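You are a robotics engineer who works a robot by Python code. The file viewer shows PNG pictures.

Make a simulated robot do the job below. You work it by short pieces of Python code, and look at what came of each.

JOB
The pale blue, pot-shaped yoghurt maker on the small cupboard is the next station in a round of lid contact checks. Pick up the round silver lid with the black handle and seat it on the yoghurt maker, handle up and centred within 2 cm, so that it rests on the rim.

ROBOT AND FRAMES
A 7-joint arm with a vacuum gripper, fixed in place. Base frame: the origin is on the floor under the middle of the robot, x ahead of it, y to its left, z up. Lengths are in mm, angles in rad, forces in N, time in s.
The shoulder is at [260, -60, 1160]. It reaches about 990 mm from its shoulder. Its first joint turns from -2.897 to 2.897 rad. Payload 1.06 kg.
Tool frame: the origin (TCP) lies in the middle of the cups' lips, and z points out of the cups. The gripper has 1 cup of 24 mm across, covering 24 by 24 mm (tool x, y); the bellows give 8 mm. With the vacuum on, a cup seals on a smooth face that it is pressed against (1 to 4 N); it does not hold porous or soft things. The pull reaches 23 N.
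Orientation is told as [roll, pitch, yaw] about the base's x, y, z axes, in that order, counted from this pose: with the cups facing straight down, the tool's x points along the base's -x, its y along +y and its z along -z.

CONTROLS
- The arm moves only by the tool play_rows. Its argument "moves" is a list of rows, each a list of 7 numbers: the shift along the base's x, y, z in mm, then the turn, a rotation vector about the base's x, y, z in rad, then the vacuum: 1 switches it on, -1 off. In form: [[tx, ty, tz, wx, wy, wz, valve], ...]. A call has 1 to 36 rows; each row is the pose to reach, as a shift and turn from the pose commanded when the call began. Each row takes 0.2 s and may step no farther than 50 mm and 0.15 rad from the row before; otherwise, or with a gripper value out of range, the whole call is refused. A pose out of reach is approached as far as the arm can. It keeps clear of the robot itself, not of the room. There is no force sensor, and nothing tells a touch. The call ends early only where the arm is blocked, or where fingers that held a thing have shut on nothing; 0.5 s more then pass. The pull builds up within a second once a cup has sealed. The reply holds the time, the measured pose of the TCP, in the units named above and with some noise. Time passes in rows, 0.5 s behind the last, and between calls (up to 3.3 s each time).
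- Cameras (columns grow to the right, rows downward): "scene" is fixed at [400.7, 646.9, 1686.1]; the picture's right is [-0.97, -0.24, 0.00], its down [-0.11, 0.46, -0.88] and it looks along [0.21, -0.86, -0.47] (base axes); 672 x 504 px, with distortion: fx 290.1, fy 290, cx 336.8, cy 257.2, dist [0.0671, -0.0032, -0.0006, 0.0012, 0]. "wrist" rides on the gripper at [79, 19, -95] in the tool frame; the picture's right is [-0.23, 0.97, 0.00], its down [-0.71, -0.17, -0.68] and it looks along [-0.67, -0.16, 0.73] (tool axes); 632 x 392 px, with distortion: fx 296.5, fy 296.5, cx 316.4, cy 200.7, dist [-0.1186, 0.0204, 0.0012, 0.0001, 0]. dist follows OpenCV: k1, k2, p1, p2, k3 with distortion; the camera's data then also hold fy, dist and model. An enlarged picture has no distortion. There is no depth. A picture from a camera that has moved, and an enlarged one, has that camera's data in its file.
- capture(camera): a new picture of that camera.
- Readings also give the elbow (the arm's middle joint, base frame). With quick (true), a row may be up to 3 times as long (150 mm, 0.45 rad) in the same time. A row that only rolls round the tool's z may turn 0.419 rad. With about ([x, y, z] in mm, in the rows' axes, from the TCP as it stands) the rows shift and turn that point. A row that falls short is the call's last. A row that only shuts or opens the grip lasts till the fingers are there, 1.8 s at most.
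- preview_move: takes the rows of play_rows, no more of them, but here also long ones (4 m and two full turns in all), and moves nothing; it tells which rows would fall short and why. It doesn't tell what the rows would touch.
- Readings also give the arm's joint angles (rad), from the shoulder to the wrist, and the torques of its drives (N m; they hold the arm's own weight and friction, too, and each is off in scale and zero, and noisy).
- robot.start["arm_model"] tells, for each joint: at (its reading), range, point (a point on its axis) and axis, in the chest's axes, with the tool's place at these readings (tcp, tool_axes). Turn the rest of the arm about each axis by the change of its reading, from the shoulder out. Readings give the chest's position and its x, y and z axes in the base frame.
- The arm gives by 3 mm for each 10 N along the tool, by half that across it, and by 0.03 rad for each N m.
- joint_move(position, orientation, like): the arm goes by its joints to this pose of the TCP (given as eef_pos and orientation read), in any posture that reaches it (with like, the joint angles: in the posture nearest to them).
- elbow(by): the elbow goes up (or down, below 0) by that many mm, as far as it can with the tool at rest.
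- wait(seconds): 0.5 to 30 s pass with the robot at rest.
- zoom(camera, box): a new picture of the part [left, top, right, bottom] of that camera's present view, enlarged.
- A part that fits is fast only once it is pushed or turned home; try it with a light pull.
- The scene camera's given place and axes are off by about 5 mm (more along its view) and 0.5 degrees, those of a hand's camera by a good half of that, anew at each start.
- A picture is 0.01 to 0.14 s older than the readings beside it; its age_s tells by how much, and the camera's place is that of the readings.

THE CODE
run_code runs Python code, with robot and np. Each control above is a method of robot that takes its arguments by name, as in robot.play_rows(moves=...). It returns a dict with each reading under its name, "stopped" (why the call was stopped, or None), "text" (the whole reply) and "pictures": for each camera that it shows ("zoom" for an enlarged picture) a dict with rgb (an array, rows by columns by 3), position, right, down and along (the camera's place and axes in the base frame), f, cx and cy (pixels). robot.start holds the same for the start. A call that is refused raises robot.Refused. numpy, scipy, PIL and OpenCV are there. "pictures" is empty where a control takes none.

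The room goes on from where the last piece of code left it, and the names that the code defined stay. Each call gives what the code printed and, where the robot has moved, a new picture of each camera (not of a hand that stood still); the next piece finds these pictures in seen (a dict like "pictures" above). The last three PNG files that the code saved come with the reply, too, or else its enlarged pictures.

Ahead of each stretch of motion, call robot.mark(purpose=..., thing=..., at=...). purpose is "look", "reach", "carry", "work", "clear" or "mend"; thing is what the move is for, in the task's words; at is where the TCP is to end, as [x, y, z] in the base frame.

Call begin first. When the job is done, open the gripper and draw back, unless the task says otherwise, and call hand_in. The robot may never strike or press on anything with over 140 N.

Request:
begin()

```text
The code runs in /workdir/runs/start0.
t: 0.0
eef_pos: [465.8, 139.6, 1455.7]
orientation: [-0.002, 0.001, -0.001]
joint angles: [-0.806, -0.283, 0.14, 1.721, 0.04, 1.702, 0.946]
joint torques: [0.05, -3.48, -0.33, -9.6, -0.94, -0.07, -0.03]
elbow: [202.9, -112.6, 1569.9]
chest position: [261.2, -0.1, 1159.2]
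chest axes: [[1.0, 0.0004, -0.0008], [-0.0004, 1.0, 0.0001], [0.0008, -0.0001, 1.0]]
at 0 s; pictures: scene, wrist
```

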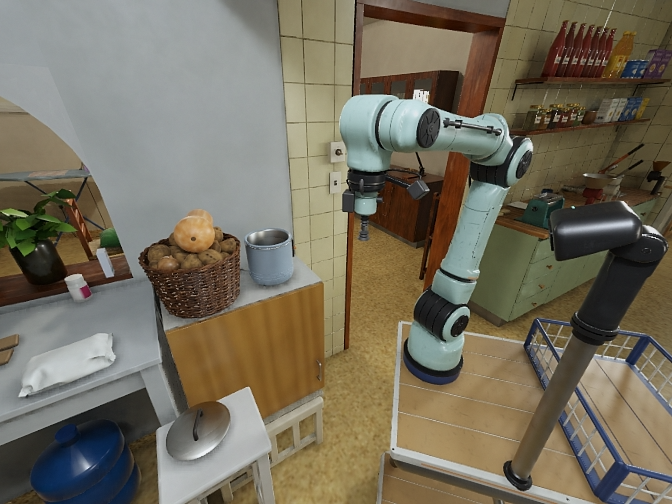

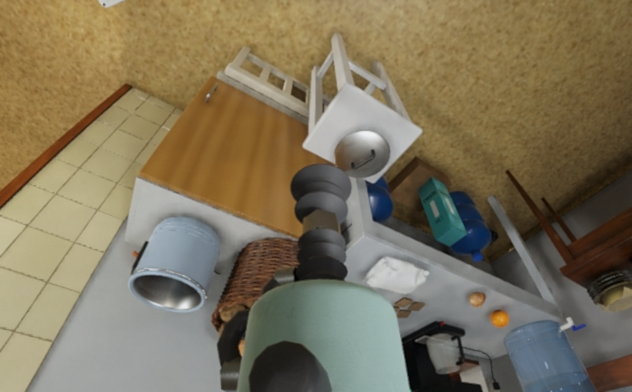

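```python
s=robot.start
for k,v in s.items():
    if k not in('pictures',): print(k,v)
for c,p in s['pictures'].items():
    print(c,{k:v for k,v in p.items() if k!='rgb'})
z1=robot.zoom(camera='scene',box=[150,385,250,475])
z2=robot.zoom(camera='scene',box=[225,212,315,297])
z3=robot.zoom(camera='wrist',box=[320,115,405,195])
for z in(z1,z2,z3): print({k:(v if k!='rgb' else v.shape) for k,v in z['pictures']['zoom'].items()})
```

```text
stopped None
text t: 0.0
eef_pos: [465.8, 139.6, 1455.7]
orientation: [-0.002, 0.001, -0.001]
joint angles: [-0.806, -0.283, 0.14, 1.721, 0.04, 1.702, 0.946]
joint torques: [0.05, -3.48, -0.33, -9.6, -0.94, -0.07, -0.03]
elbow: [202.9, -112.6, 1569.9]
chest position: [261.2, -0.1, 1159.2]
chest axes: [[1.0, 0.0004, -0.0008], [-0.0004, 1.0, 0.0001], [0.0008, -0.0001, 1.0]]
t 0.0
eef_pos [465.8, 139.6, 1455.7]
orientation [-0.002, 0.001, -0.001]
joint angles [-0.806, -0.283, 0.14, 1.721, 0.04, 1.702, 0.946]
joint torques [0.05, -3.48, -0.33, -9.6, -0.94, -0.07, -0.03]
elbow [202.9, -112.6, 1569.9]
chest position [261.2, -0.1, 1159.2]
chest axes [[1.0, 0.0004, -0.0008], [-0.0004, 1.0, 0.0001], [0.0008, -0.0001, 1.0]]
arm_model {'at': [-0.80704, -0.28274, 0.1405, 1.72072, 0.03944, 1.70082, 0.94667], 'range': [[-2.86234, 2.86234], [-1.46608, 2.05949], [-2.56563, 2.56563], [0.03491, 2.56563], [-2.86234, 2.86234], [-2.00713, 2.00713], [-3.00197, 3.00197]], 'point': [[-0.8, -59.9, -149.5], [-0.9, -59.9, 0.5], [-24.9, -84.9, 119.6], [-59.0, -112.2, 408.4], [4.7, -21.0, 462.8], [204.3, 139.9, 495.3], [204.3, 139.9, 425.3]], 'axis': [[0.0008, -0.0001, -1.0], [-0.7222, 0.6917, -0.0006], [-0.1937, -0.2014, 0.9602], [-0.8081, 0.5877, -0.0397], [0.579, 0.8049, 0.1301], [-0.8117, 0.5841, -0.0007], [0.0008, -0.0001, -1.0]], 'slides': [False, False, False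, False, False, False, False], 'tcp': [204.4, 139.9, 297.3], 'tool_axes': [[-1.0, -0.0003, -0.0008], [-0.0003, 1.0, -0.0001], [0.0008, -0.0001, -1.0]]}
scene {'position': array([ 400.7,  646.9, 1686.1]), 'right': array([-0.9717, -0.2364,  0.    ]), 'down': array([-0.1115,  0.4583, -0.8818]), 'along': array([ 0.2085, -0.8568, -0.4717]), 'f': 290.1, 'cx': 336.8, 'cy': 257.2, 'fy': 290.0, 'dist': array([ 0.0671, -0.0032, -0.0006,  0.0012,  0.    ]), 'model': 'radial', 'age_s': 0.036}
wrist {'position': array([ 387.7,  159.1, 1550.7]), 'right': array([ 2.339e-01,  9.722e-01, -2.000e-04]), 'down': array([ 0.7097, -0.1705,  0.6836]), 'along': array([ 0.6646, -0.1601, -0.7299]), 'f': 296.5, 'cx': 316.4, 'cy': 200.7, 'fy': 296.5, 'dist': array([-1.186e-01,  2.040e-02,  1.200e-03,  1.000e-04,  0.000e+00]), 'model': 'radial', 'age_s': 0.028}
{'position': array([ 400.7,  646.9, 1686.1]), 'right': array([-0.9717, -0.2364,  0.    ]), 'down': array([-0.1115,  0.4583, -0.8818]), 'along': array([ 0.2085, -0.8568, -0.4717]), 'f': 1697.3, 'cx': 1109.7, 'cy': -723.2, 'age_s': 0.036, 'rgb': (506, 672, 3)}
{'position': array([ 400.7,  646.9, 1686.1]), 'right': array([-0.9717, -0.2364,  0.    ]), 'down': array([-0.1115,  0.4583, -0.8818]), 'along': array([ 0.2085, -0.8568, -0.4717]), 'f': 1728.4, 'cx': 731.2, 'cy': 268.7, 'age_s': 0.036, 'rgb': (506, 672, 3)}
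{'position': array([ 387.7,  159.1, 1550.7]), 'right': array([ 2.339e-01,  9.722e-01, -2.000e-04]), 'down': array([ 0.7097, -0.1705,  0.6836]), 'along': array([ 0.6646, -0.1601, -0.7299]), 'f': 1408.6, 'cx': 92.4, 'cy': 416.3, 'age_s': 0.028, 'rgb': (389, 632, 3)}
at 0 s; pictures: 002_zoom.png, 003_zoom.png, 004_zoom.png
```

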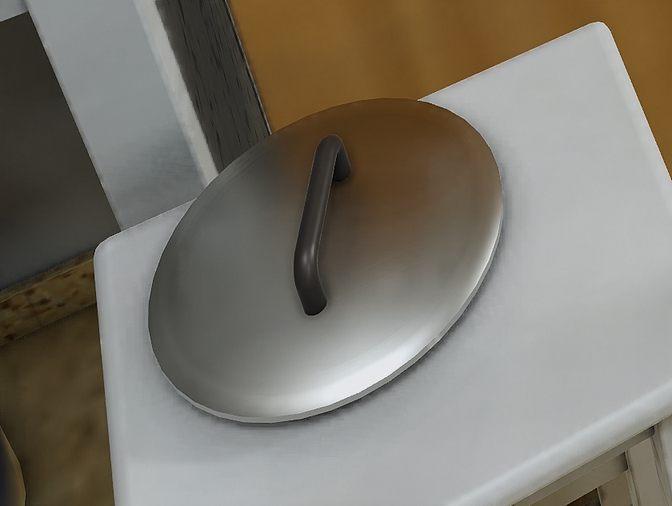

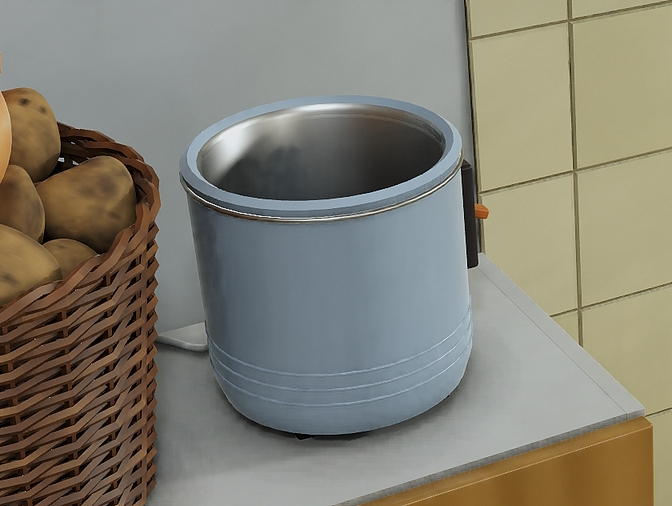

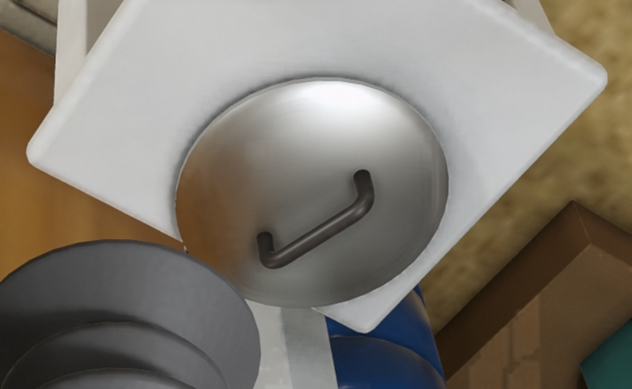

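```python
z4=robot.zoom(camera='wrist',box=[115,205,235,325])
Z=[z['pictures']['zoom'] for z in (z1,z2,z3,z4)]
from PIL import Image
import cv2
for i,z in enumerate(Z):
    Image.fromarray(z['rgb']).resize((z['rgb'].shape[1]*2,z['rgb'].shape[0]*2),Image.BICUBIC).save(f'/tmp/z{i}.png')
print({k:(v if k!='rgb' else v.shape) for k,v in Z[3].items()})
import os; print(os.getcwd(),os.listdir('.'))
```

```text
{'position': array([ 387.7,  159.1, 1550.7]), 'right': array([ 2.339e-01,  9.722e-01, -2.000e-04]), 'down': array([ 0.7097, -0.1705,  0.6836]), 'along': array([ 0.6646, -0.1601, -0.7299]), 'f': 888.1, 'cx': 765.5, 'cy': -12.9, 'age_s': 0.028, 'rgb': (389, 632, 3)}
/workdir/runs/start0 ['now.json', '.link', '.new', '.mark', '.shown', 'printed.txt', 'pics']
at 0 s; pictures: z1.png, z2.png, z3.png
```

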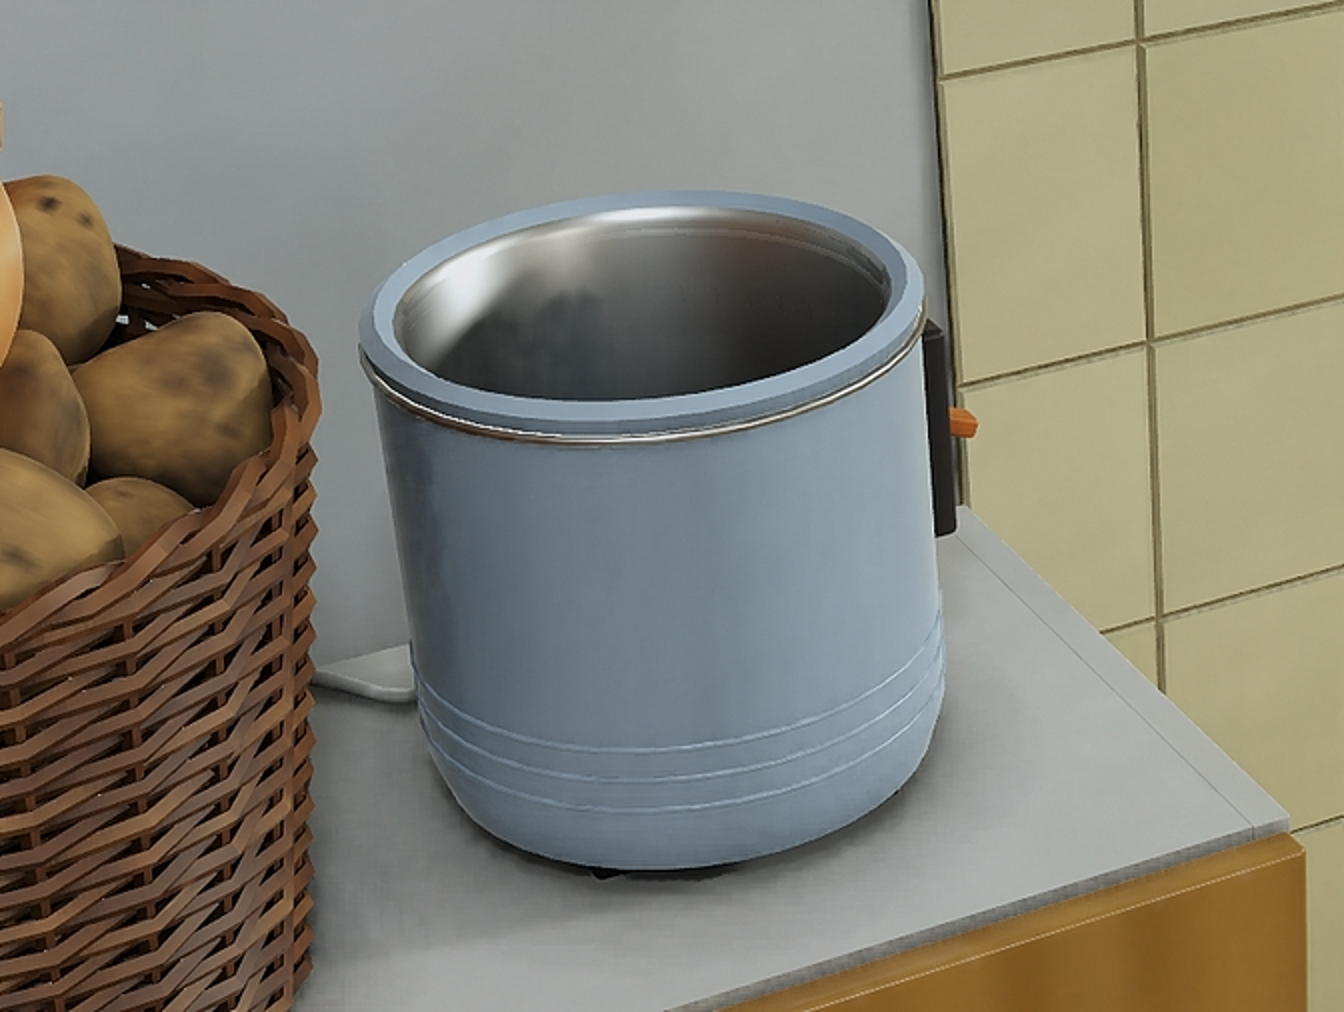

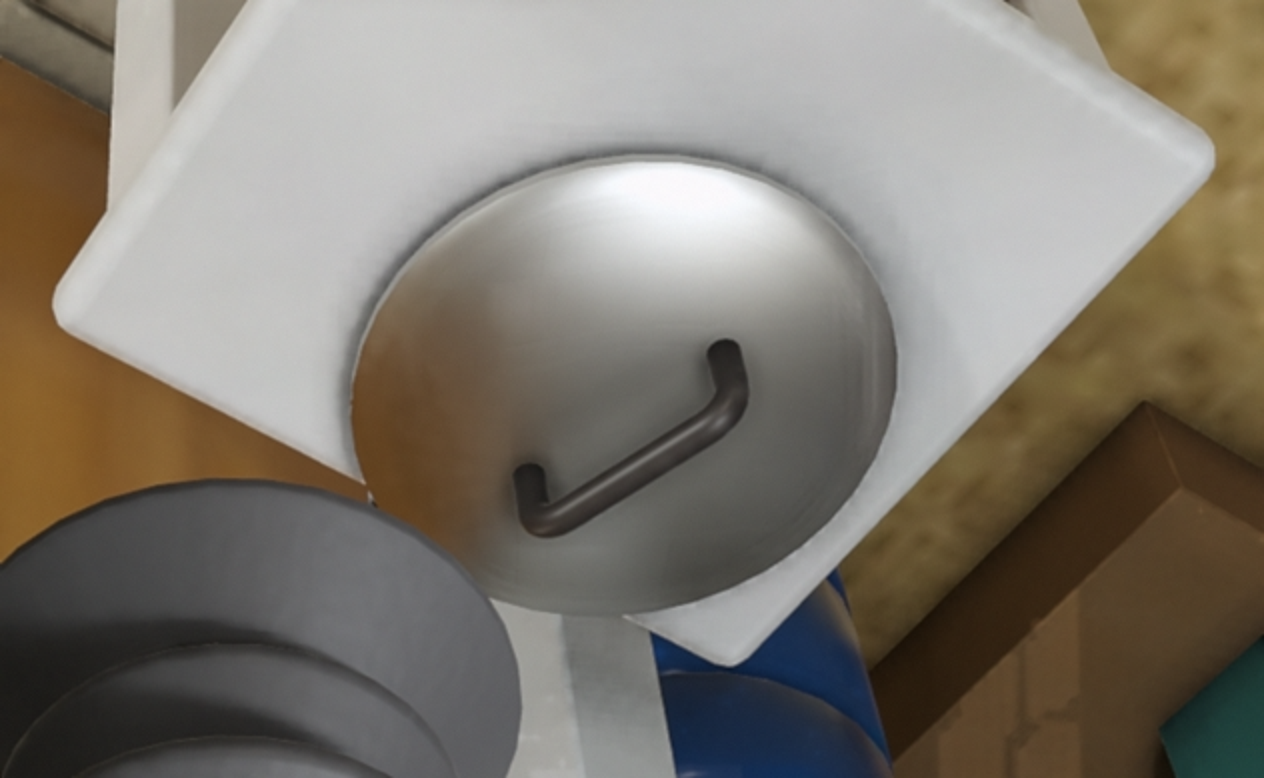

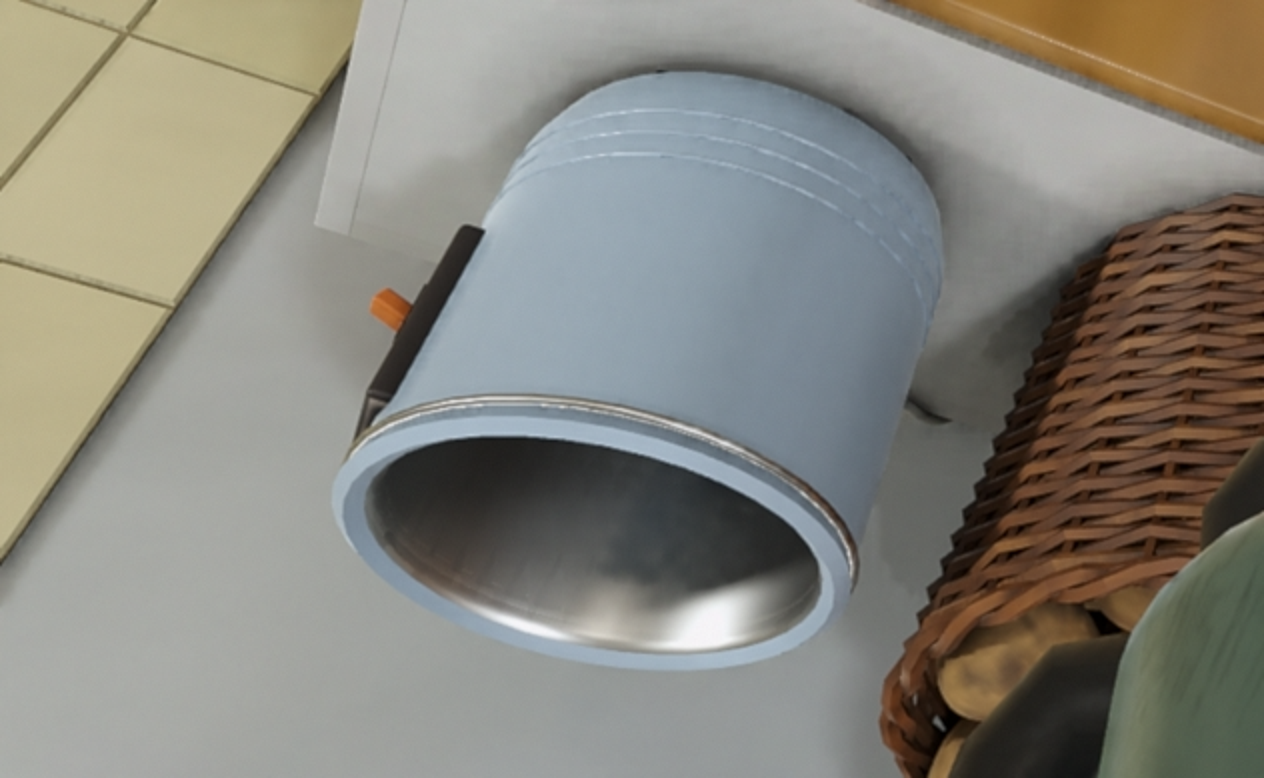

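View /tmp/z0.png

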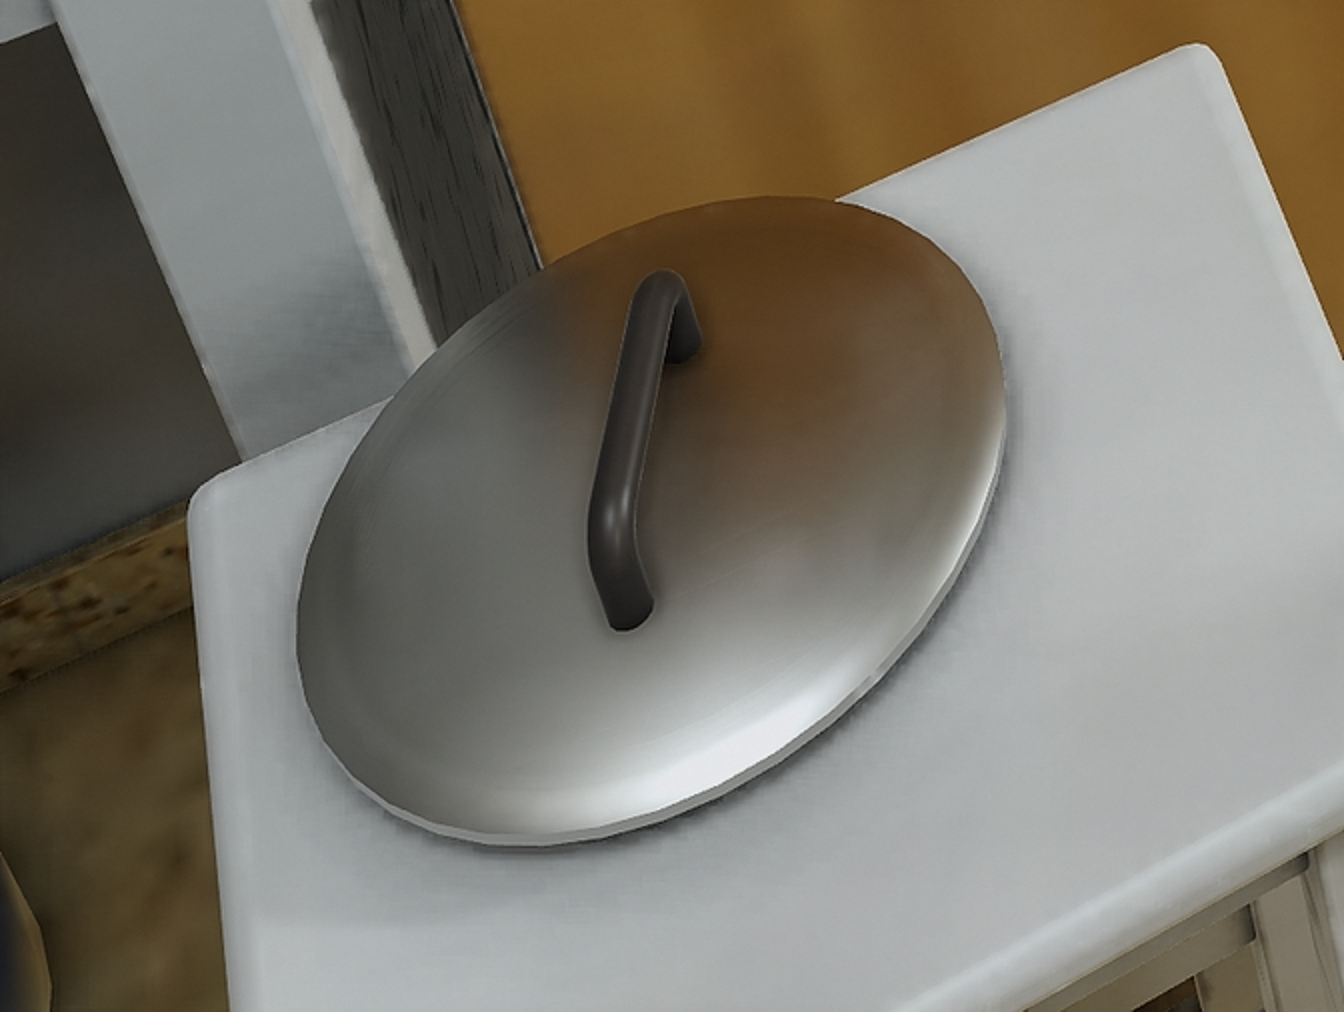

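```python
from scipy.optimize import least_squares
from scipy.spatial.transform import Rotation as Rot
def ray(p,u,v):
    if 'dist' in p:
        K=np.array([[p['f'],0,p['cx']],[0,p['fy'],p['cy']],[0,0,1]])
        x,y=cv2.undistortPoints(np.array([[[u,v]]],float),K,np.array(p['dist']))[0,0]
    else:
        x=(u-p['cx'])/p['f'];y=(v-p['cy'])/p['f']
    d=p['right']*x+p['down']*y+p['along']
    return np.array(p['position'],float),d/np.linalg.norm(d)
def proj(p,X):
    X=np.atleast_2d(X)-p['position']
    c=np.stack([X@p['right'],X@p['down'],X@p['along']],1)
    if 'dist' in p:
        K=np.array([[p['f'],0,p['cx']],[0,p['fy'],p['cy']],[0,0,1]])
        return cv2.projectPoints(c,np.zeros(3),np.zeros(3),K,np.array(p['dist']))[0][:,0]
    return np.stack([c[:,0]/c[:,2]*p['f']+p['cx'],c[:,1]/c[:,2]*p['f']+p['cy']],1)
def tri(rs):
    A=np.zeros((3,3));b=np.zeros(3)
    for o,d in rs:
        M=np.eye(3)-np.outer(d,d);A+=M;b+=M@o
    X=np.linalg.solve(A,b)
    return X,[np.linalg.norm(np.cross(X-o,d)) for o,d in rs]
def onz(p,u,v,z):
    o,d=ray(p,u,v);return o+d*(z-o[2])/d[2]
h=lambda pts:[((u+.5)/2-.5,(v+.5)/2-.5) for u,v in pts]
def fitc(obs,x0):
    def res(x):
        r=[]
        for p,pts in obs:
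            t=np.linspace(0,2*np.pi,1500)
            C=proj(p,np.stack([x[0]+x[3]*np.cos(t),x[1]+x[3]*np.sin(t),x[2]+0*t],1))
            for q in pts:
                i=np.argmin(np.linalg.norm(C[:-1]-q,axis=1));T=C[i+1]-C[i];T/=np.linalg.norm(T)
                e=np.array(q)-C[i]
                r.append((T[0]*e[1]-T[1]*e[0])/p['f']*1000)
        return np.array(r)
    s=least_squares(res,x0,diff_step=1e-4)
    return s.x,np.sqrt(np.mean(s.fun**2))
lid0=h([(297,640),(310,545),(350,456),(400,388),(470,320),(545,267),(620,230),(700,205),(770,196),(840,202),(910,227),(965,275),(997,345),(1003,420),(985,505),(930,605),(860,684),(780,746),(700,793),(600,827),(520,834),(440,823),(370,788),(320,725)])
lid2=h([(352,410),(365,345),(400,275),(450,225),(520,183),(600,162),(680,161),(760,180),(830,225),(880,290),(897,370),(885,440),(850,500),(790,557),(710,597),(620,614),(540,611),(375,495)])
pot1=h([(394,322),(410,288),(460,254),(540,222),(620,207),(700,204),(780,213),(850,238),(888,275),(880,318),(830,355),(760,380),(680,396),(600,401),(520,396),(450,380),(408,354)])
pot3=h([(365,503),(380,468),(430,444),(500,436),(580,441),(660,459),(740,492),(800,535),(821,580),(805,620),(750,645),(680,653),(600,649),(520,630),(450,600),(390,555)])
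print('feet')
f1=tri([ray(Z[0],*h([(631,612)])[0]),ray(Z[2],*h([(724,352)])[0])]);print(f1)
f2=tri([ray(Z[0],*h([(682,347)])[0]),ray(Z[2],*h([(529,474)])[0])]);print(f2)
print('top',tri([ray(Z[0],*h([(612,520)])[0]),ray(Z[2],*h([(728,408)])[0])]),tri([ray(Z[0],*h([(658,290)])[0]),ray(Z[2],*h([(543,522)])[0])]))
print('stool',tri([ray(Z[0],*h([(1205,47)])[0]),ray(Z[2],*h([(57,315)])[0])]),tri([ray(Z[0],*h([(197,495)])[0]),ray(Z[2],*h([(732,662)])[0])]))
L=fitc([(Z[0],lid0),(Z[2],lid2)],[*(f1[0]+f2[0])/2,90]);print('lid',L)
pc=tri([ray(Z[1],321,150),ray(Z[3],296,272)]);print(pc)
P=fitc([(Z[1],pot1),(Z[3],pot3)],[*pc[0],80]);print('pot',P)
print('switch',tri([ray(Z[1],*h([(972,424)])[0]),ray(Z[3],*h([(380,303)])[0])]))
print('cupboard corner',tri([ray(Z[1],*h([(967,506)])[0]),ray(Z[3],*h([(315,224)])[0])]))
```

```text
feet
(array([952.68401684, 210.81219644, 745.07380886]), [np.float64(4.467598871405), np.float64(4.467598871404942)])
(array([988.39869929, 138.77871097, 743.77098085]), [np.float64(4.487932427207667), np.float64(4.48793242720778)])
top (array([951.35831214, 207.35235571, 780.55172157]), [np.float64(5.428612775795718), np.float64(5.428612775795836)]) (array([987.53192198, 141.081561  , 773.54622416]), [np.float64(4.446605943698831), np.float64(4.4466059436987795)])
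stool (array([903.93192783, -10.99747785, 715.35325664]), [np.float64(4.48846880376294), np.float64(4.488468803762841)]) (array([1110.78222205,  200.277923  ,  721.14814236]), [np.float64(4.593527004020813), np.float64(4.593527004020589)])
lid (array([970.77317695, 173.88379137, 738.74840051,  94.13231952]), np.float64(3.8058186780145284))
(array([ 946.59919813, -370.65631116, 1181.53142488]), [np.float64(1.7933637478894189), np.float64(1.7933637478896782)])
pot (array([ 937.29649829, -357.04228303, 1190.62492623,   85.42298264]), np.float64(1.0572707580589))
switch (array([ 851.82277599, -433.10517231, 1115.87828761]), [np.float64(0.03087476283085694), np.float64(0.030874762831197455)])
cupboard corner (array([ 924.49207495, -595.70775227,  988.75065783]), [np.float64(0.9698373611559419), np.float64(0.9698373611556248)])
at 0 s; pictures: none, as the robot has not moved
```

```python
z5=robot.zoom(camera='scene',box=[330,160,440,250])['pictures']['zoom']
im=cv2.resize(z5['rgb'],None,fx=2,fy=2,interpolation=cv2.INTER_CUBIC).copy()
T=np.array(s['eef_pos'])
for dz in range(0,140,20):
    q=proj(z5,T+[0,0,dz])[0]*2+.5
    cv2.circle(im,tuple(int(round(a)) for a in q),3,(255,0,0),-1)
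Image.fromarray(im).save('/tmp/g.png')
print(z5['f'],(T-z5['position'])@z5['along'],proj(z5,T)*2+.5)
```

```text
1641.1 556.9076699999999 [[466.27973081 876.06720373]]
at 0 s; pictures: g.png
```

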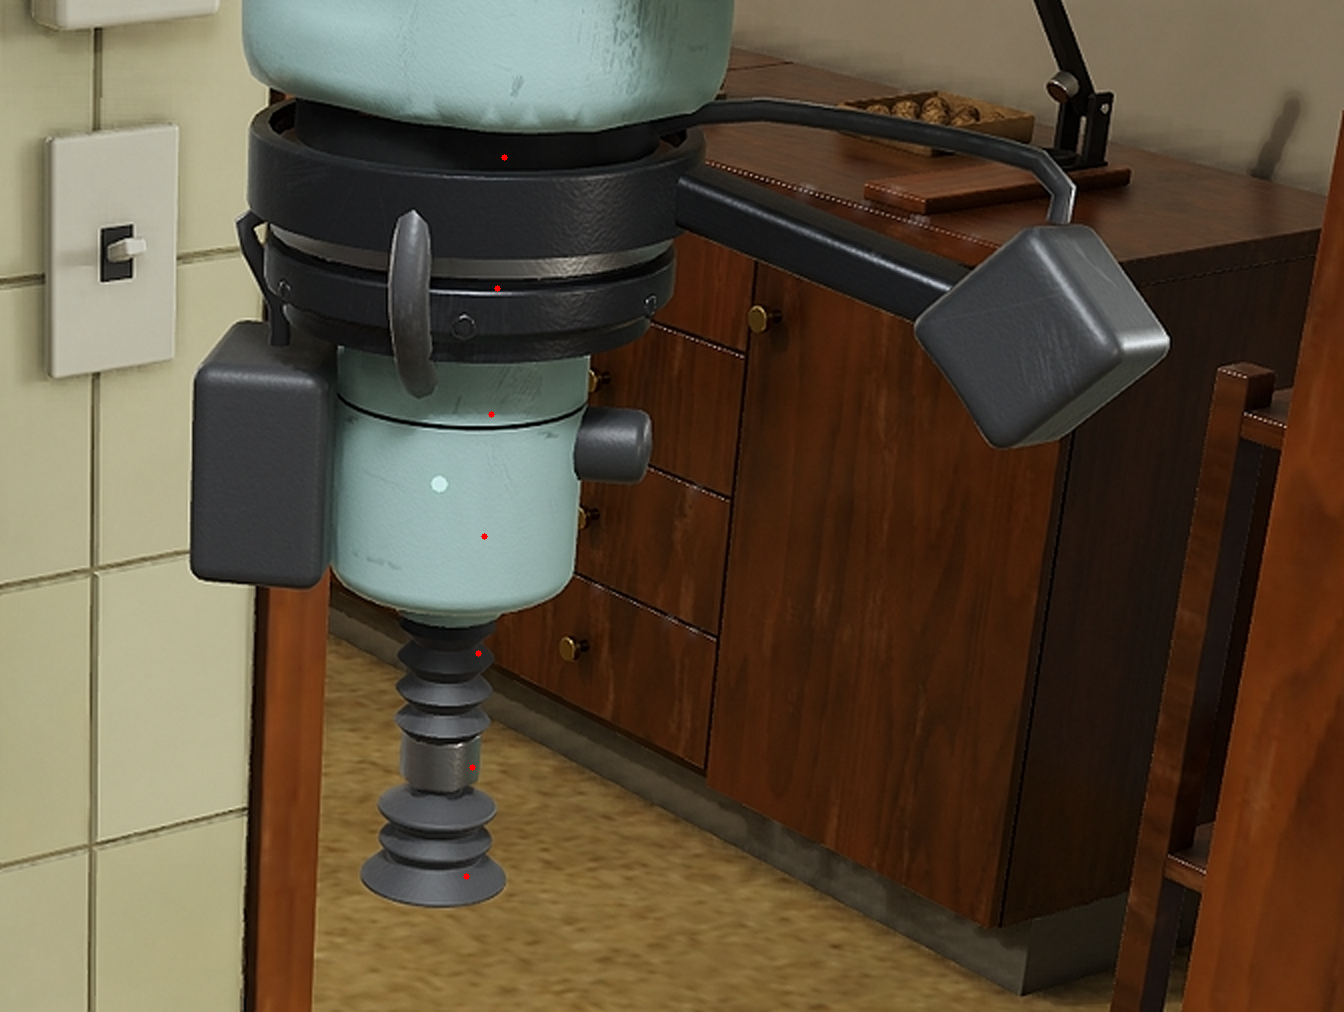

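```python
sc=s['pictures']['scene'];wr=s['pictures']['wrist']
for n,uv,z in [('cup FR',(323,281),989),('cup FL',(164,331),989),('basket bottom front',(200,318),989),('basket bot R',(239,293),989),('basket bot L',(163,306),989),('rim L',(139,257),1170),('rim R',(240,243),1170),('rim F',(190,272),1170),('table corner',(160,361),900)]:
    print(n,onz(sc,*uv,z).round())
R0=np.diag([-1.,1,-1])
def Rof(o): return Rot.from_euler('xyz',o)
cur=s
def rows_to(cur,pos,R,valve,n):
    p0=np.array(cur['eef_pos']);r=(R*Rof(cur['orientation']).inv()).as_rotvec()
    t=np.arange(1,n+1)/n;t=t*t*(3-2*t)
    return [[*((np.array(pos)-p0)*a),*(r*a),valve] for a in t]
for pos,o in [([945,162,745],[0,0,0]),([945,162,730],[0.03,-0.06,0]),([911,-350,1210],[0,0,-0.73]),([911,-350,1270],[0,0,-0.73]),([911,-350,1260],[0.03,-0.06,-0.73])]:
    print(pos,robot.preview_move(moves=rows_to(cur,pos,Rof(o),-1,1))['text'])
```

```text
cup FR [ 715. -388.  989.]
cup FL [1153.   36.  989.]
basket bottom front [1080.  -49.  989.]
basket bot R [1026. -221.  989.]
basket bot L [1259.  -79.  989.]
rim L [1336. -120. 1170.]
rim R [1046. -317. 1170.]
rim F [1088.  -69. 1170.]
table corner [1154.   84.  900.]
[945, 162, 745] every row is in reach
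[945, 162, 730] every row is in reach
[911, -350, 1210] every row is in reach
[911, -350, 1270] every row is in reach
[911, -350, 1260] every row is in reach
at 0 s; pictures: scene, wrist
```

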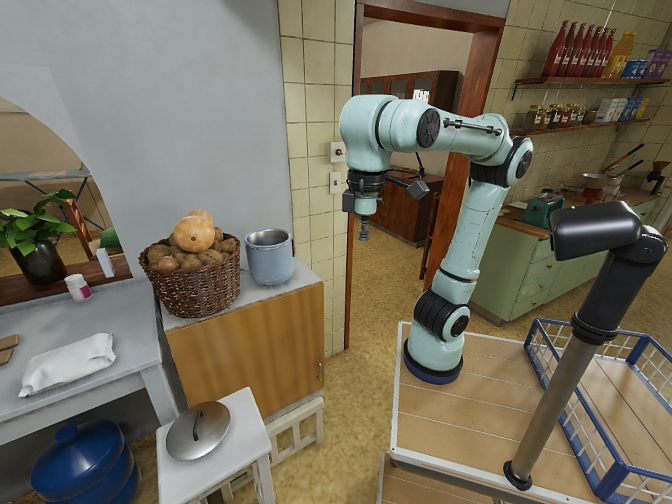

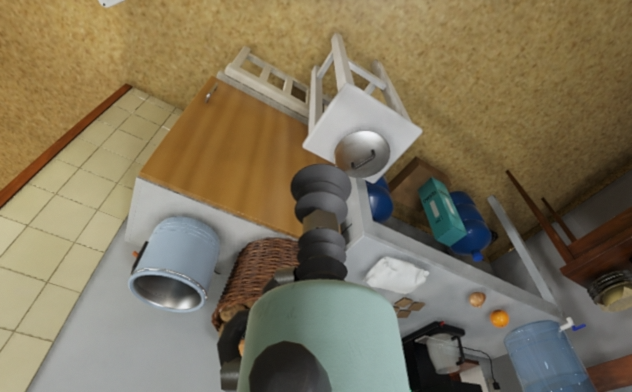

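```python
print('table corner',tri([ray(sc,160,361),ray(wr,363,234)]))
print('cup FR',tri([ray(sc,323,281),ray(wr,136,178)]))
Rs=Rof(s['orientation'])
def wcam(pos,o):
    D=(Rof(o)*Rs.inv())
    p={k:v for k,v in wr.items() if k!='rgb'}
    p['position']=np.array(pos)+D.apply(wr['position']-np.array(s['eef_pos']))
    for k in('right','down','along'):p[k]=D.apply(wr[k])
    return p
def circ(c,r,n=200):
    t=np.linspace(0,2*np.pi,n);return np.stack([c[0]+r*np.cos(t),c[1]+r*np.sin(t),c[2]+0*t],1)
for pos,y in [([905,150,860],0),([900,150,860],-0.3),([895,150,855],-0.3),([905,150,860],0.4)]:
    p=wcam(pos,[0,0,y]);C=proj(p,circ([971,174,730],94))
    print(pos,y,C.min(0).round(),C.max(0).round(),proj(p,np.array([f1[0],f2[0],f1[0]+[0,0,33],f2[0]+[0,0,33]])).round().tolist())
```

```text
table corner (array([1084.33907649,  135.75888122,  970.39754468]), [np.float64(1.3058312653905482), np.float64(1.3058312653905406)])
cup FR (array([ 716.03657605, -390.26718751,  987.82648275]), [np.float64(0.14799319256709298), np.float64(0.1479931925671645)])
[905, 150, 860] 0 [252.  26.] [467. 215.] [[404.0, 123.0], [325.0, 173.0], [414.0, 146.0], [326.0, 198.0]]
[900, 150, 860] -0.3 [272.  11.] [491. 209.] [[420.0, 102.0], [355.0, 172.0], [433.0, 124.0], [359.0, 196.0]]
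[895, 150, 855] -0.3 [274.  20.] [495. 215.] [[424.0, 111.0], [358.0, 179.0], [437.0, 133.0], [362.0, 204.0]]
[905, 150, 860] 0.4 [224.  41.] [435. 222.] [[377.0, 149.0], [288.0, 170.0], [384.0, 173.0], [285.0, 195.0]]
at 0 s; pictures: none, as the robot has not moved
```

```python
robot.mark(purpose='reach',thing='round silver lid with the black handle',at=[895,150,855])
rows=rows_to(s,[895,150,855],Rof([0,0,-0.3]),-1,24)
print(robot.preview_move(moves=rows)['text'])
r1=robot.play_rows(moves=rows);print(r1['text'])
```

```text
every row is in reach
t: 5.9
eef_pos: [894.9, 149.9, 857.2]
orientation: [0.003, -0.003, -0.301]
joint angles: [-0.426, 1.122, -0.007, 1.292, 0.009, 0.721, 0.716]
joint torques: [-0.32, -29.6, -1.2, -7.38, -0.61, -0.06, -0.05]
elbow: [615.1, 104.1, 1304.6]
joints allow a turn about the tool's z of: [2.793, -4.363]
chest position: [261.8, 1.1, 1160.2]
chest axes: [[1.0, 0.0, -0.0013], [0.0, 1.0, -0.0003], [0.0013, 0.0003, 1.0]]
at 6 s; pictures: scene, wrist
```

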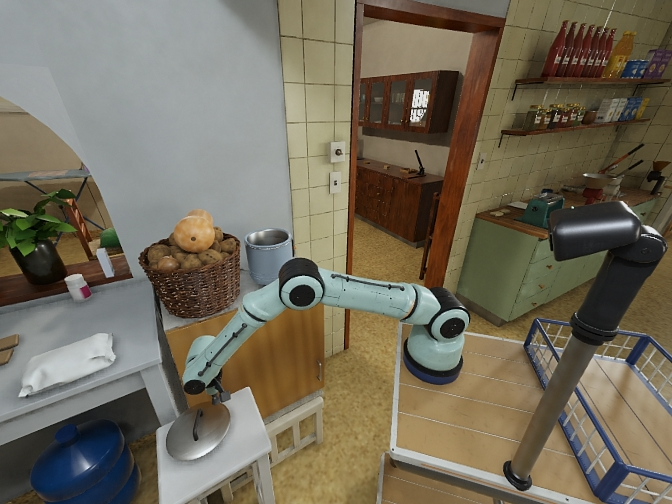

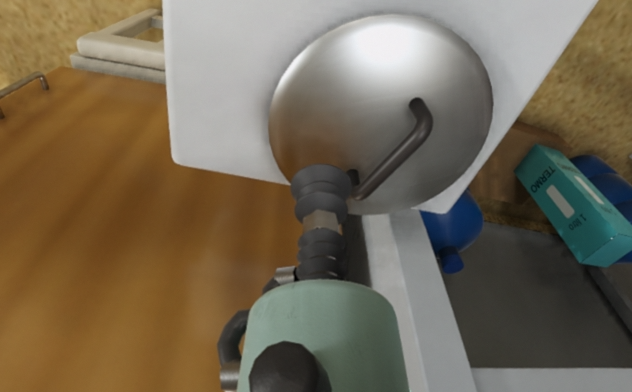

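```python
w1=seen['wrist'];sc1=seen['scene']
z6=robot.zoom(camera='wrist',box=[255,3,505,228])['pictures']['zoom']
z7=robot.zoom(camera='scene',box=[150,380,250,470])['pictures']['zoom']
z8=robot.zoom(camera='wrist',box=[280,88,450,212])['pictures']['zoom']
def sv(z,n): Image.fromarray(z['rgb']).resize((z['rgb'].shape[1]*2,z['rgb'].shape[0]*2),Image.BICUBIC).save(f'/tmp/{n}.png')
sv(z6,'z6');sv(z7,'z7');sv(z8,'z8')
for z in (w1,z6,z8):print({k:v for k,v in z.items() if k!='rgb'})
```

```text
{'position': array([824.5, 191.5, 950.9]), 'right': array([0.5105, 0.8599, 0.0049]), 'down': array([ 0.6214, -0.3728,  0.6892]), 'along': array([ 0.5945, -0.3487, -0.7246]), 'f': 296.5, 'cx': 316.4, 'cy': 200.7, 'fy': 296.5, 'dist': array([-1.186e-01,  2.040e-02,  1.200e-03,  1.000e-04,  0.000e+00]), 'model': 'radial', 'age_s': 0.033}
{'position': array([824.5, 191.5, 950.9]), 'right': array([0.5105, 0.8599, 0.0049]), 'down': array([ 0.6214, -0.3728,  0.6892]), 'along': array([ 0.5945, -0.3487, -0.7246]), 'f': 462.3, 'cx': 202.7, 'cy': 344.8, 'age_s': 0.033}
{'position': array([824.5, 191.5, 950.9]), 'right': array([0.5105, 0.8599, 0.0049]), 'down': array([ 0.6214, -0.3728,  0.6892]), 'along': array([ 0.5945, -0.3487, -0.7246]), 'f': 892.1, 'cx': 161.9, 'cy': 354.6, 'age_s': 0.033}
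at 6 s; pictures: z6.png, z7.png, z8.png
```

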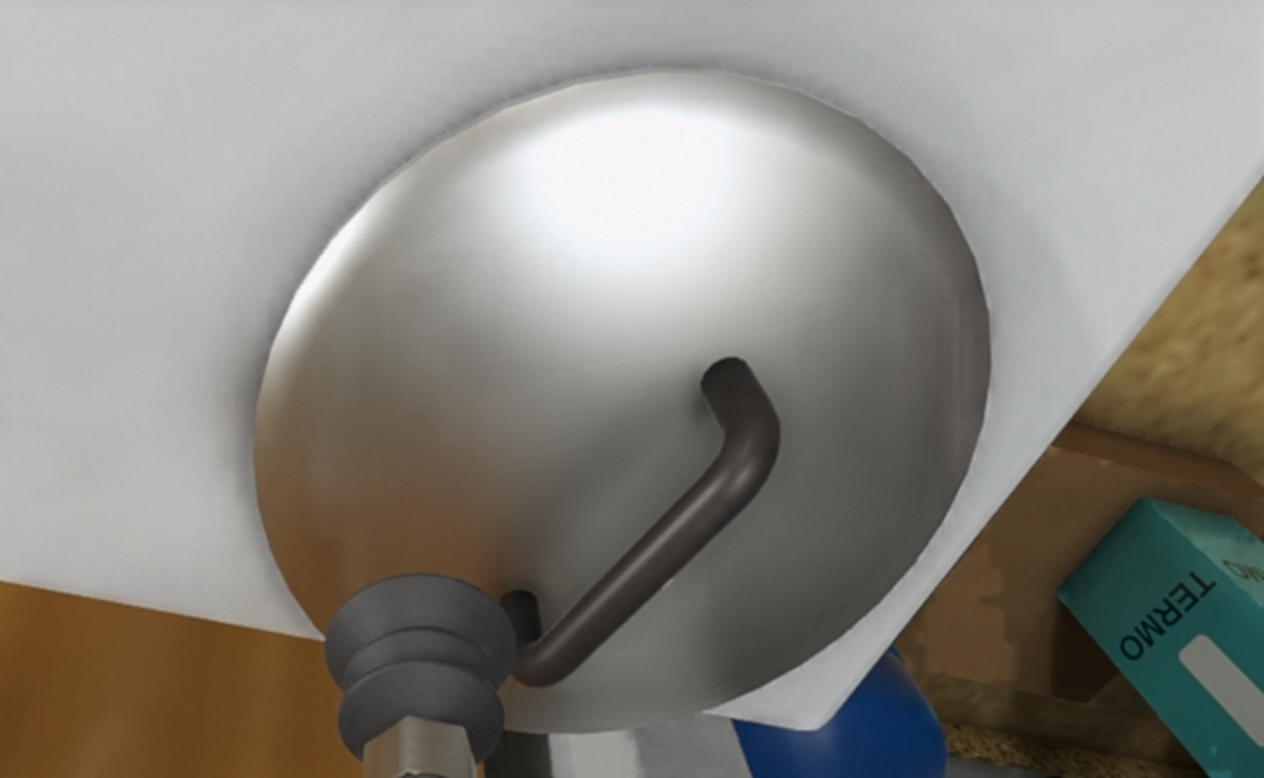

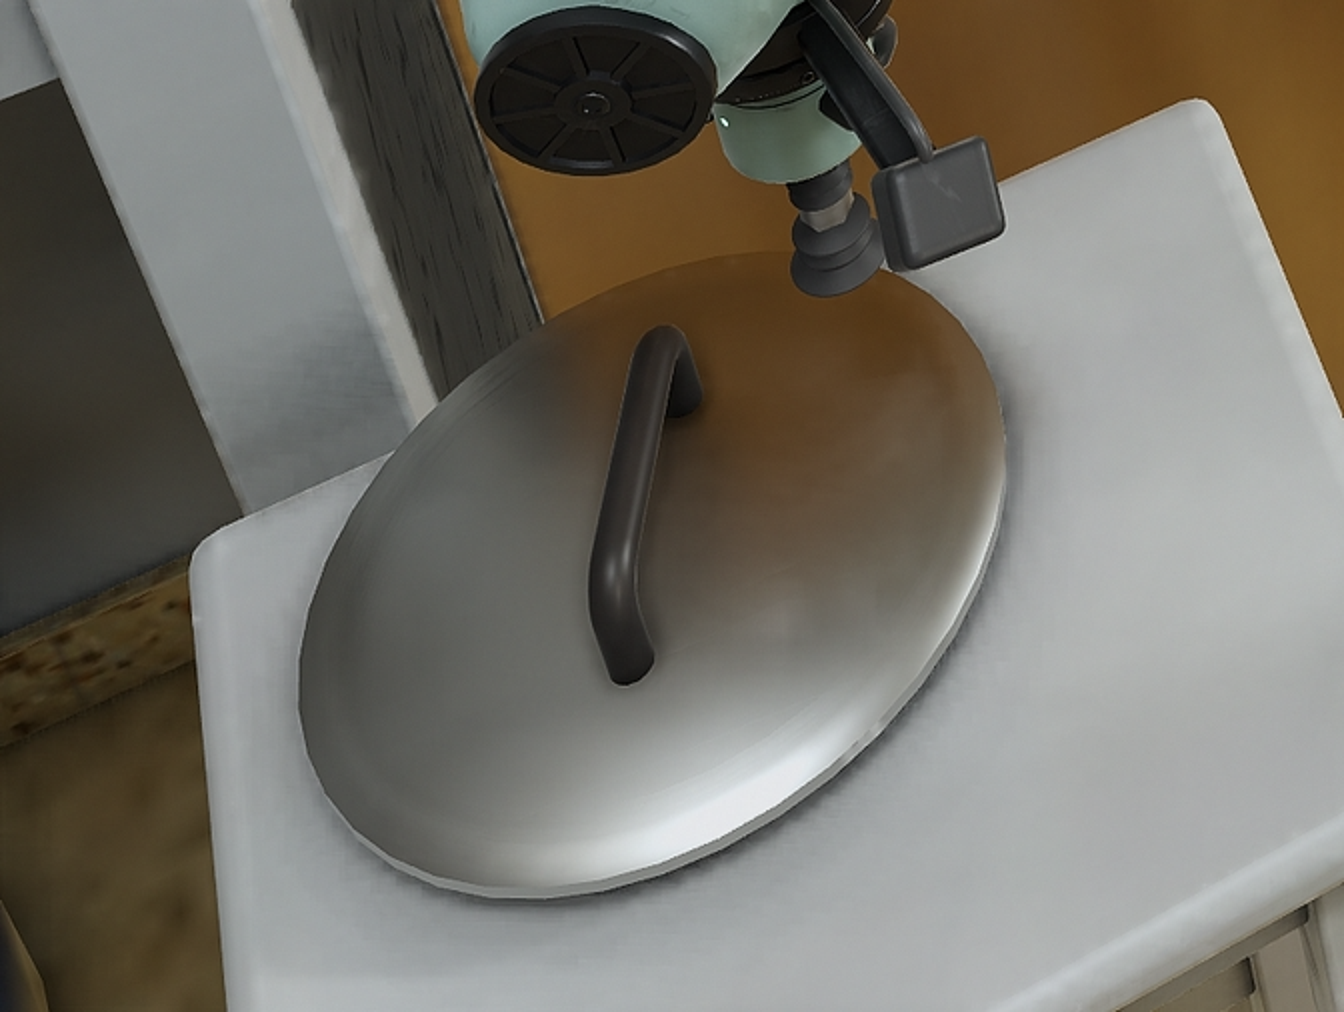

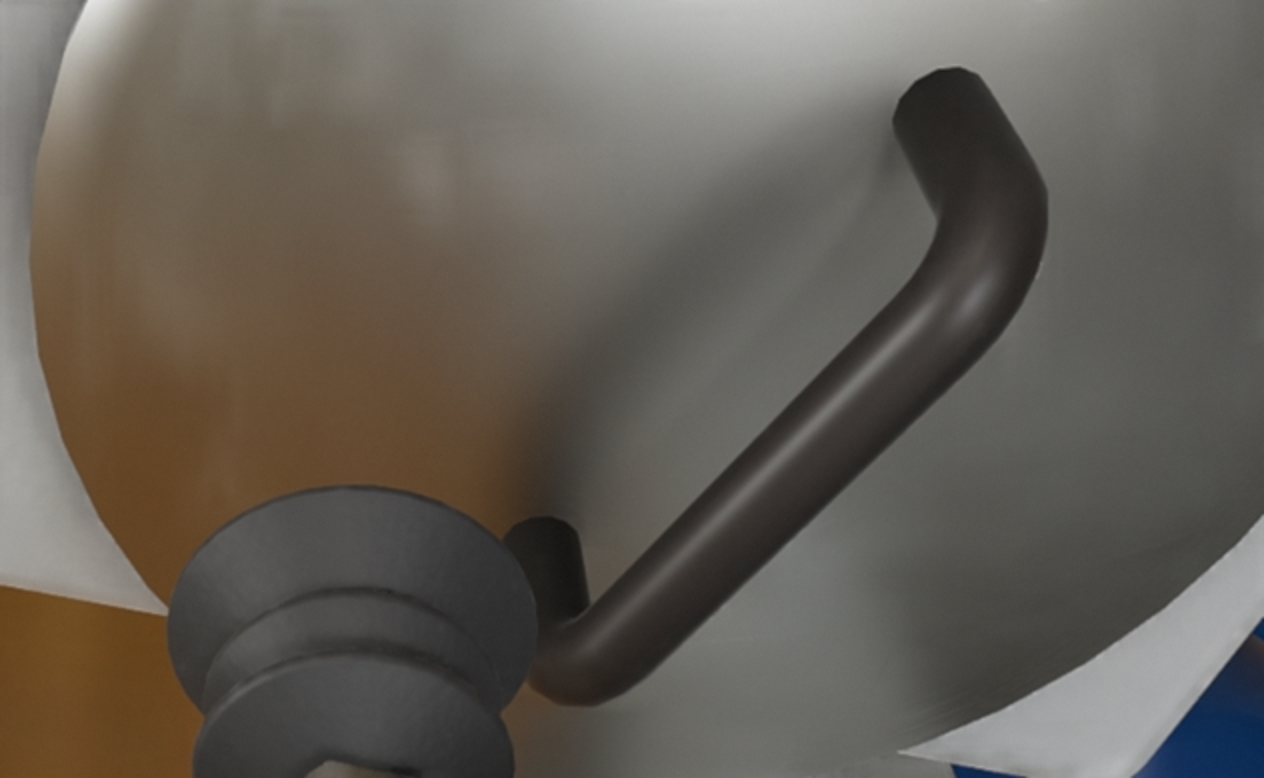

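```python
lid6=h([(254,455),(259,400),(273,345),(297,290),(333,236),(380,187),(437,145),(500,112),(570,88),(650,73),(725,73),(800,90),(860,118),(912,158),(950,206),(976,258),(989,315),(990,370),(983,425),(967,478),(942,524),(912,566),(877,604),(837,640),(795,668),(750,692),(705,711),(650,724),(600,732),(550,733),(259,503),(272,548),(292,592)])
cup8=h([(167,630),(180,577),(225,525),(290,494),(355,485),(420,495),(480,525),(522,572),(538,630),(528,680),(178,680)])
cup5=h([(361,878),(368,862),(375,896),(400,905),(435,909),(470,905),(497,894),(507,880),(498,862)])
cup7=h([(790,268),(797,286),(812,295),(830,297),(852,291),(872,277),(884,258),(794,252)])
def adj(p,d):
    B=np.stack([p['right'],p['down'],p['along']],1)
    B2=B@Rot.from_rotvec(d[3:6]).as_matrix()
    q={k:v for k,v in p.items() if k!='rgb'}
    q['position']=p['position']+B@d[:3];q['right'],q['down'],q['along']=B2.T
    return q
def cres(p,pts,c,r,n=np.array([0,0,1.])):
    out=[];c=np.array(c,float)
    for u,v in pts:
        o,d=ray(p,u,v);X=o+d*((c-o)@n)/(d@n);e=X-c;e/=np.linalg.norm(e)
        Y=c+r*e;a,b=proj(p,np.array([Y,Y+0.1*np.cross(n,e)]));T=(b-a)/np.linalg.norm(b-a)
        out.append(T[0]*(v-a[1])-T[1]*(u-a[0]))
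    return np.array(out)
def model(x):
    ds,dw,n0,n1=x[0:6],x[6:12],x[12:18],x[18:24]
    lid=x[24:28];ha,hl,hz=x[28:31];pot=x[31:35];pts=x[35:47].reshape(4,3);cr,cz=x[47:49]
    S=lambda p:adj(p,ds);W0=lambda p:adj(p,dw+n0);W1=lambda p:adj(p,dw+n1)
    r=[ds/np.array([4,4,7,.007,.007,.007]),dw/np.array([2.5,2.5,4,.004,.004,.004]),n0/np.array([.6]*3+[.002]*3),n1/np.array([.6]*3+[.002]*3)]
    r+= [cres(S(Z[0]),lid0,lid[:3],lid[3])/1.2,cres(W0(Z[2]),lid2,lid[:3],lid[3])/1.2,cres(W1(z6),lid6,lid[:3],lid[3])/1.0]
    r+= [cres(S(Z[1]),pot1,pot[:3],pot[3]),cres(W0(Z[3]),pot3,pot[:3],pot[3])]
    e=np.array([np.cos(ha),np.sin(ha),0]);c=np.array([lid[0],lid[1],hz]);F=np.array([c+hl*e,c-hl*e])
    r+=[(proj(S(Z[0]),F)-h([(631,611),(682,346)])).ravel()/1.2,(proj(W0(Z[2]),F)-h([(724,352),(529,475)])).ravel()/1.2,(proj(W1(z8),F)-h([(941,110),(541,547)])).ravel()/1.5]
    r+=[(proj(S(Z[1]),pts[:2])-h([(972,424),(967,506)])).ravel()/2,(proj(W0(Z[3]),pts[:2])-h([(380,303),(315,224)])).ravel()/2]
    r+=[(proj(S(Z[0]),pts[2:])-h([(1205,47),(197,495)])).ravel()/4,(proj(W0(Z[2]),pts[2:])-h([(57,315),(732,662)])).ravel()/4,(proj(W1(w1),pts[2:])-[(174,162),(447,212)]).ravel()/2]
    T0=np.array(s['eef_pos'])+[0,0,cz];T1=np.array(r1['eef_pos'])+[0,0,cz]
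    r+=[cres(S(z5),cup5,T0,cr)/3,cres(S(z7),cup7,T1,cr)/2.5,cres(adj(z8,dw),cup8,T1,cr)/1.0,[(cr-12)/0.3,cz/0.7]]
    return np.concatenate(r)
x0=np.r_[np.zeros(24),971,174,732,94,2.03,40,744,P[0],851,-433,1116,924,-596,989,904,-11,715,1111,200,721,12,0]
sol=least_squares(model,x0,x_scale='jac');x=sol.x
sd=np.sqrt(np.diag(np.linalg.inv(sol.jac.T@sol.jac)))
np.set_printoptions(suppress=True,precision=4,linewidth=150)
for n,a,b in [('scene',0,6),('wrist',6,12),('n0',12,18),('n1',18,24),('lid',24,28),('handle',28,31),('pot',31,35),('pts',35,47),('cup',47,49)]:print(n,x[a:b],sd[a:b])
print(np.sqrt(np.mean(sol.fun**2)),sol.fun.round(1))
```

```text
scene [ 3.1542  2.6905 -2.9325  0.0045  0.0043 -0.0093] [2.0498 1.4203 2.356  0.0019 0.0031 0.0017]
wrist [-1.4408 -0.1843  5.8417  0.0018 -0.0058 -0.0032] [0.2658 0.5176 1.7097 0.0019 0.0022 0.0027]
n0 [ 0.0494  0.0597  0.0629 -0.0003 -0.0004 -0.0007] [0.5856 0.5754 0.5828 0.0016 0.0016 0.0018]
n1 [-0.1245 -0.0264 -0.0114  0.0003 -0.0008  0.0001] [0.5041 0.493  0.593  0.0016 0.0017 0.0019]
lid [966.6377 167.13   730.3355  93.9587] [1.1647 0.9728 1.7558 0.1998]
handle [  2.0317  40.1889 737.3323] [0.0069 0.2489 1.7626]
pot [ 927.8663 -352.1022 1194.839    84.0587] [2.9487 3.1667 2.2369 0.4222]
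pts [ 838.5366 -420.9314 1126.0246  908.7033 -580.2564 1002.509   897.7811  -17.7987  714.2141 1105.8015  193.848   714.9255] [ 4.8741  7.3606  4.9448  6.8316 10.9155  7.4735  2.6191  3.4273  4.9527  4.3216  1.9581  4.7883]
cup [12.3275  0.2002] [0.1734 0.675 ]
0.5483084786378917 [ 0.8  0.7 -0.4  0.6  0.6 -1.3 -0.6 -0.1  1.5  0.5 -1.5 -0.8  0.1  0.1  0.1 -0.1 -0.2 -0.3 -0.2 -0.  -0.   0.2 -0.4  0.  -0.1  0.4  0.7  0.4  0.2
  0.2  0.1  0.1  0.1 -0.2 -0.  -0.2 -0.7 -0.2  0.6  0.3 -0.  -0.6  0.4  0.7 -0.  -0.2 -0.4 -1.2 -0.4 -1.   0.6  1.   1.6  0.9  0.1 -0.2 -1.3 -0.9
 -0.5  0.7  0.7  0.9  0.5 -0.2  0.4 -1.3 -0.2 -0.4  0.1  0.7  1.   0.7 -0.  -0.7 -1.1 -0.4  0.4  0.4  0.4  0.4 -0.1  0.  -0.4 -0.8 -0.1  0.8  0.2
 -0.1 -0.3  0.2 -0.   0.   0.5 -0.4  0.1  0.1 -0.5 -0.8 -0.2  0.2 -0.4 -1.2  0.4  0.9  0.6  0.  -1.1 -0.6  0.9  0.4 -0.5 -0.6 -0.9 -0.6  0.4  0.5
 -0.   1.3  0.5 -0.5 -0.6 -0.6 -0.4  0.6  0.2  0.7 -0.3 -0.6  0.3  0.2 -0.2 -0.7  0.2 -0.4 -0.4 -0.3 -0.  -0.4  0.   0.1  0.4  0.  -0.1 -0.5 -0.3
 -0.7 -0.2 -0.3  0.1 -0.8  0.  -0.4 -0.1 -0.4 -0.  -0.1 -0.   0.2  0.6  0.1  0.1 -0.5 -0.4 -0.1  0.1  0.2  0.4  0.3  0.1 -0.1 -0.3  0.1  0.7  0.2
 -0.1 -0.1  0.1  0.3  0.3 -0.   0.3 -0.5 -0.5  0.2  0.6  0.8  0.3 -0.5 -1.1 -0.4  1.4  0.3  1.1  0.3]
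at 6 s; pictures: none, as the robot has not moved
```

```python
xb=x.copy();ds,dw=xb[:6],xb[6:12];lid=xb[24:28];pot=xb[31:35];ha=xb[28]
out=np.array([-np.sin(ha),np.cos(ha),0]);print(out)
G=np.array([lid[0],lid[1],738.2])+26*out
tilt=Rot.from_rotvec(np.cross([0,0,1],out)*0.04)
Rg=tilt*Rof([0,0,-0.3]);nrm=tilt.apply([0,0,1])
cmdp=np.array([895,150,855.5]);cmdR=Rof([0,0,-0.3])
def mk(way):
    return [[*(np.array(p)-cmdp),*(R*cmdR.inv()).as_rotvec(),v] for p,R,v in way]
def play(way):
    global cmdp,cmdR
    r=robot.play_rows(moves=mk(way));print(r['text'])
    cmdp=np.array(way[-1][0],float);cmdR=way[-1][1]
    return r
def slerp(A,B,a): return Rot.from_rotvec((B*A.inv()).as_rotvec()*a)*A
way=[]
for a,hh,v in [(.12,110,-1),(.4,96,-1),(.7,78,-1),(.92,59,-1),(1,41,-1),(1,26,-1),(1,14,-1),(1,6,-1),(1,1,-1),(1,-2.5,1),(1,-4.5,1)]:
    p=G+nrm*hh;p[:2]=cmdp[:2]+(p[:2]-cmdp[:2])*a
    way.append((p,slerp(cmdR,Rg,a),v))
robot.mark(purpose='reach',thing='round silver lid with the black handle',at=way[-1][0].round(1).tolist())
r2=play(way)
```

```text
[-0.8956 -0.4448  0.    ]
t: 8.5
eef_pos: [944.2, 154.6, 737.2]
orientation: [0.028, -0.024, -0.299]
joint angles: [-0.38, 1.461, 0.044, 0.89, -0.052, 0.754, 0.723]
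joint torques: [-0.43, -12.21, 1.16, -0.19, 0.61, 0.01, -0.06]
elbow: [645.1, 96.6, 1165.6]
joints allow a turn about the tool's z of: [2.618, -4.189]
chest position: [260.4, 0.7, 1159.2]
chest axes: [[1.0, 0.0, -0.0008], [0.0, 1.0, -0.0001], [0.0008, 0.0001, 1.0]]
at 9 s; pictures: scene, wrist
```

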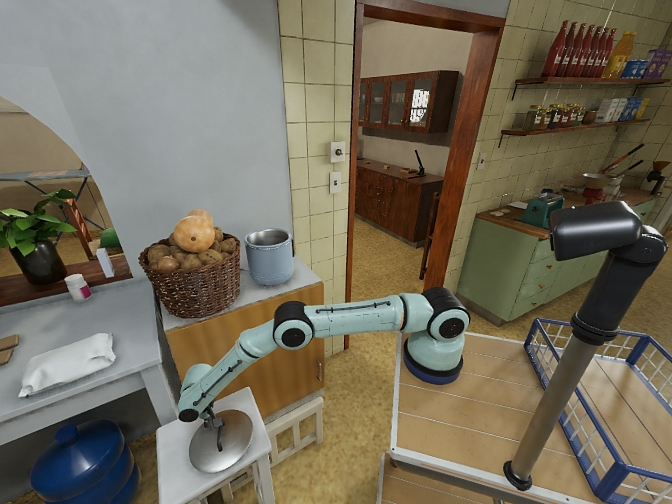

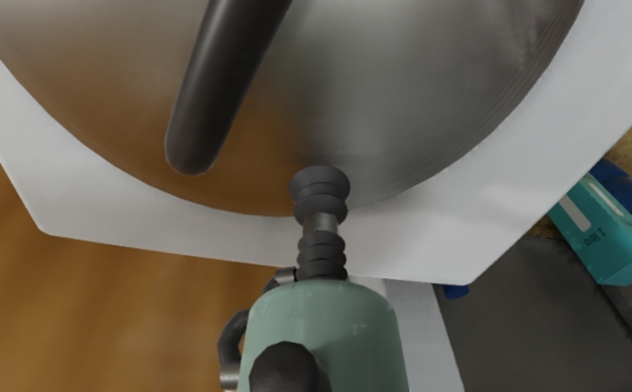

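```python
w2=seen['wrist'];sc2=seen['scene']
z9=robot.zoom(camera='scene',box=[165,392,270,482])['pictures']['zoom']
z10=robot.zoom(camera='wrist',box=[150,100,400,255])['pictures']['zoom']
sv(z9,'z9');sv(z10,'z10');sv(w2,'w2')
```

```text
at 9 s; pictures: z9.png, z10.png, w2.png
```

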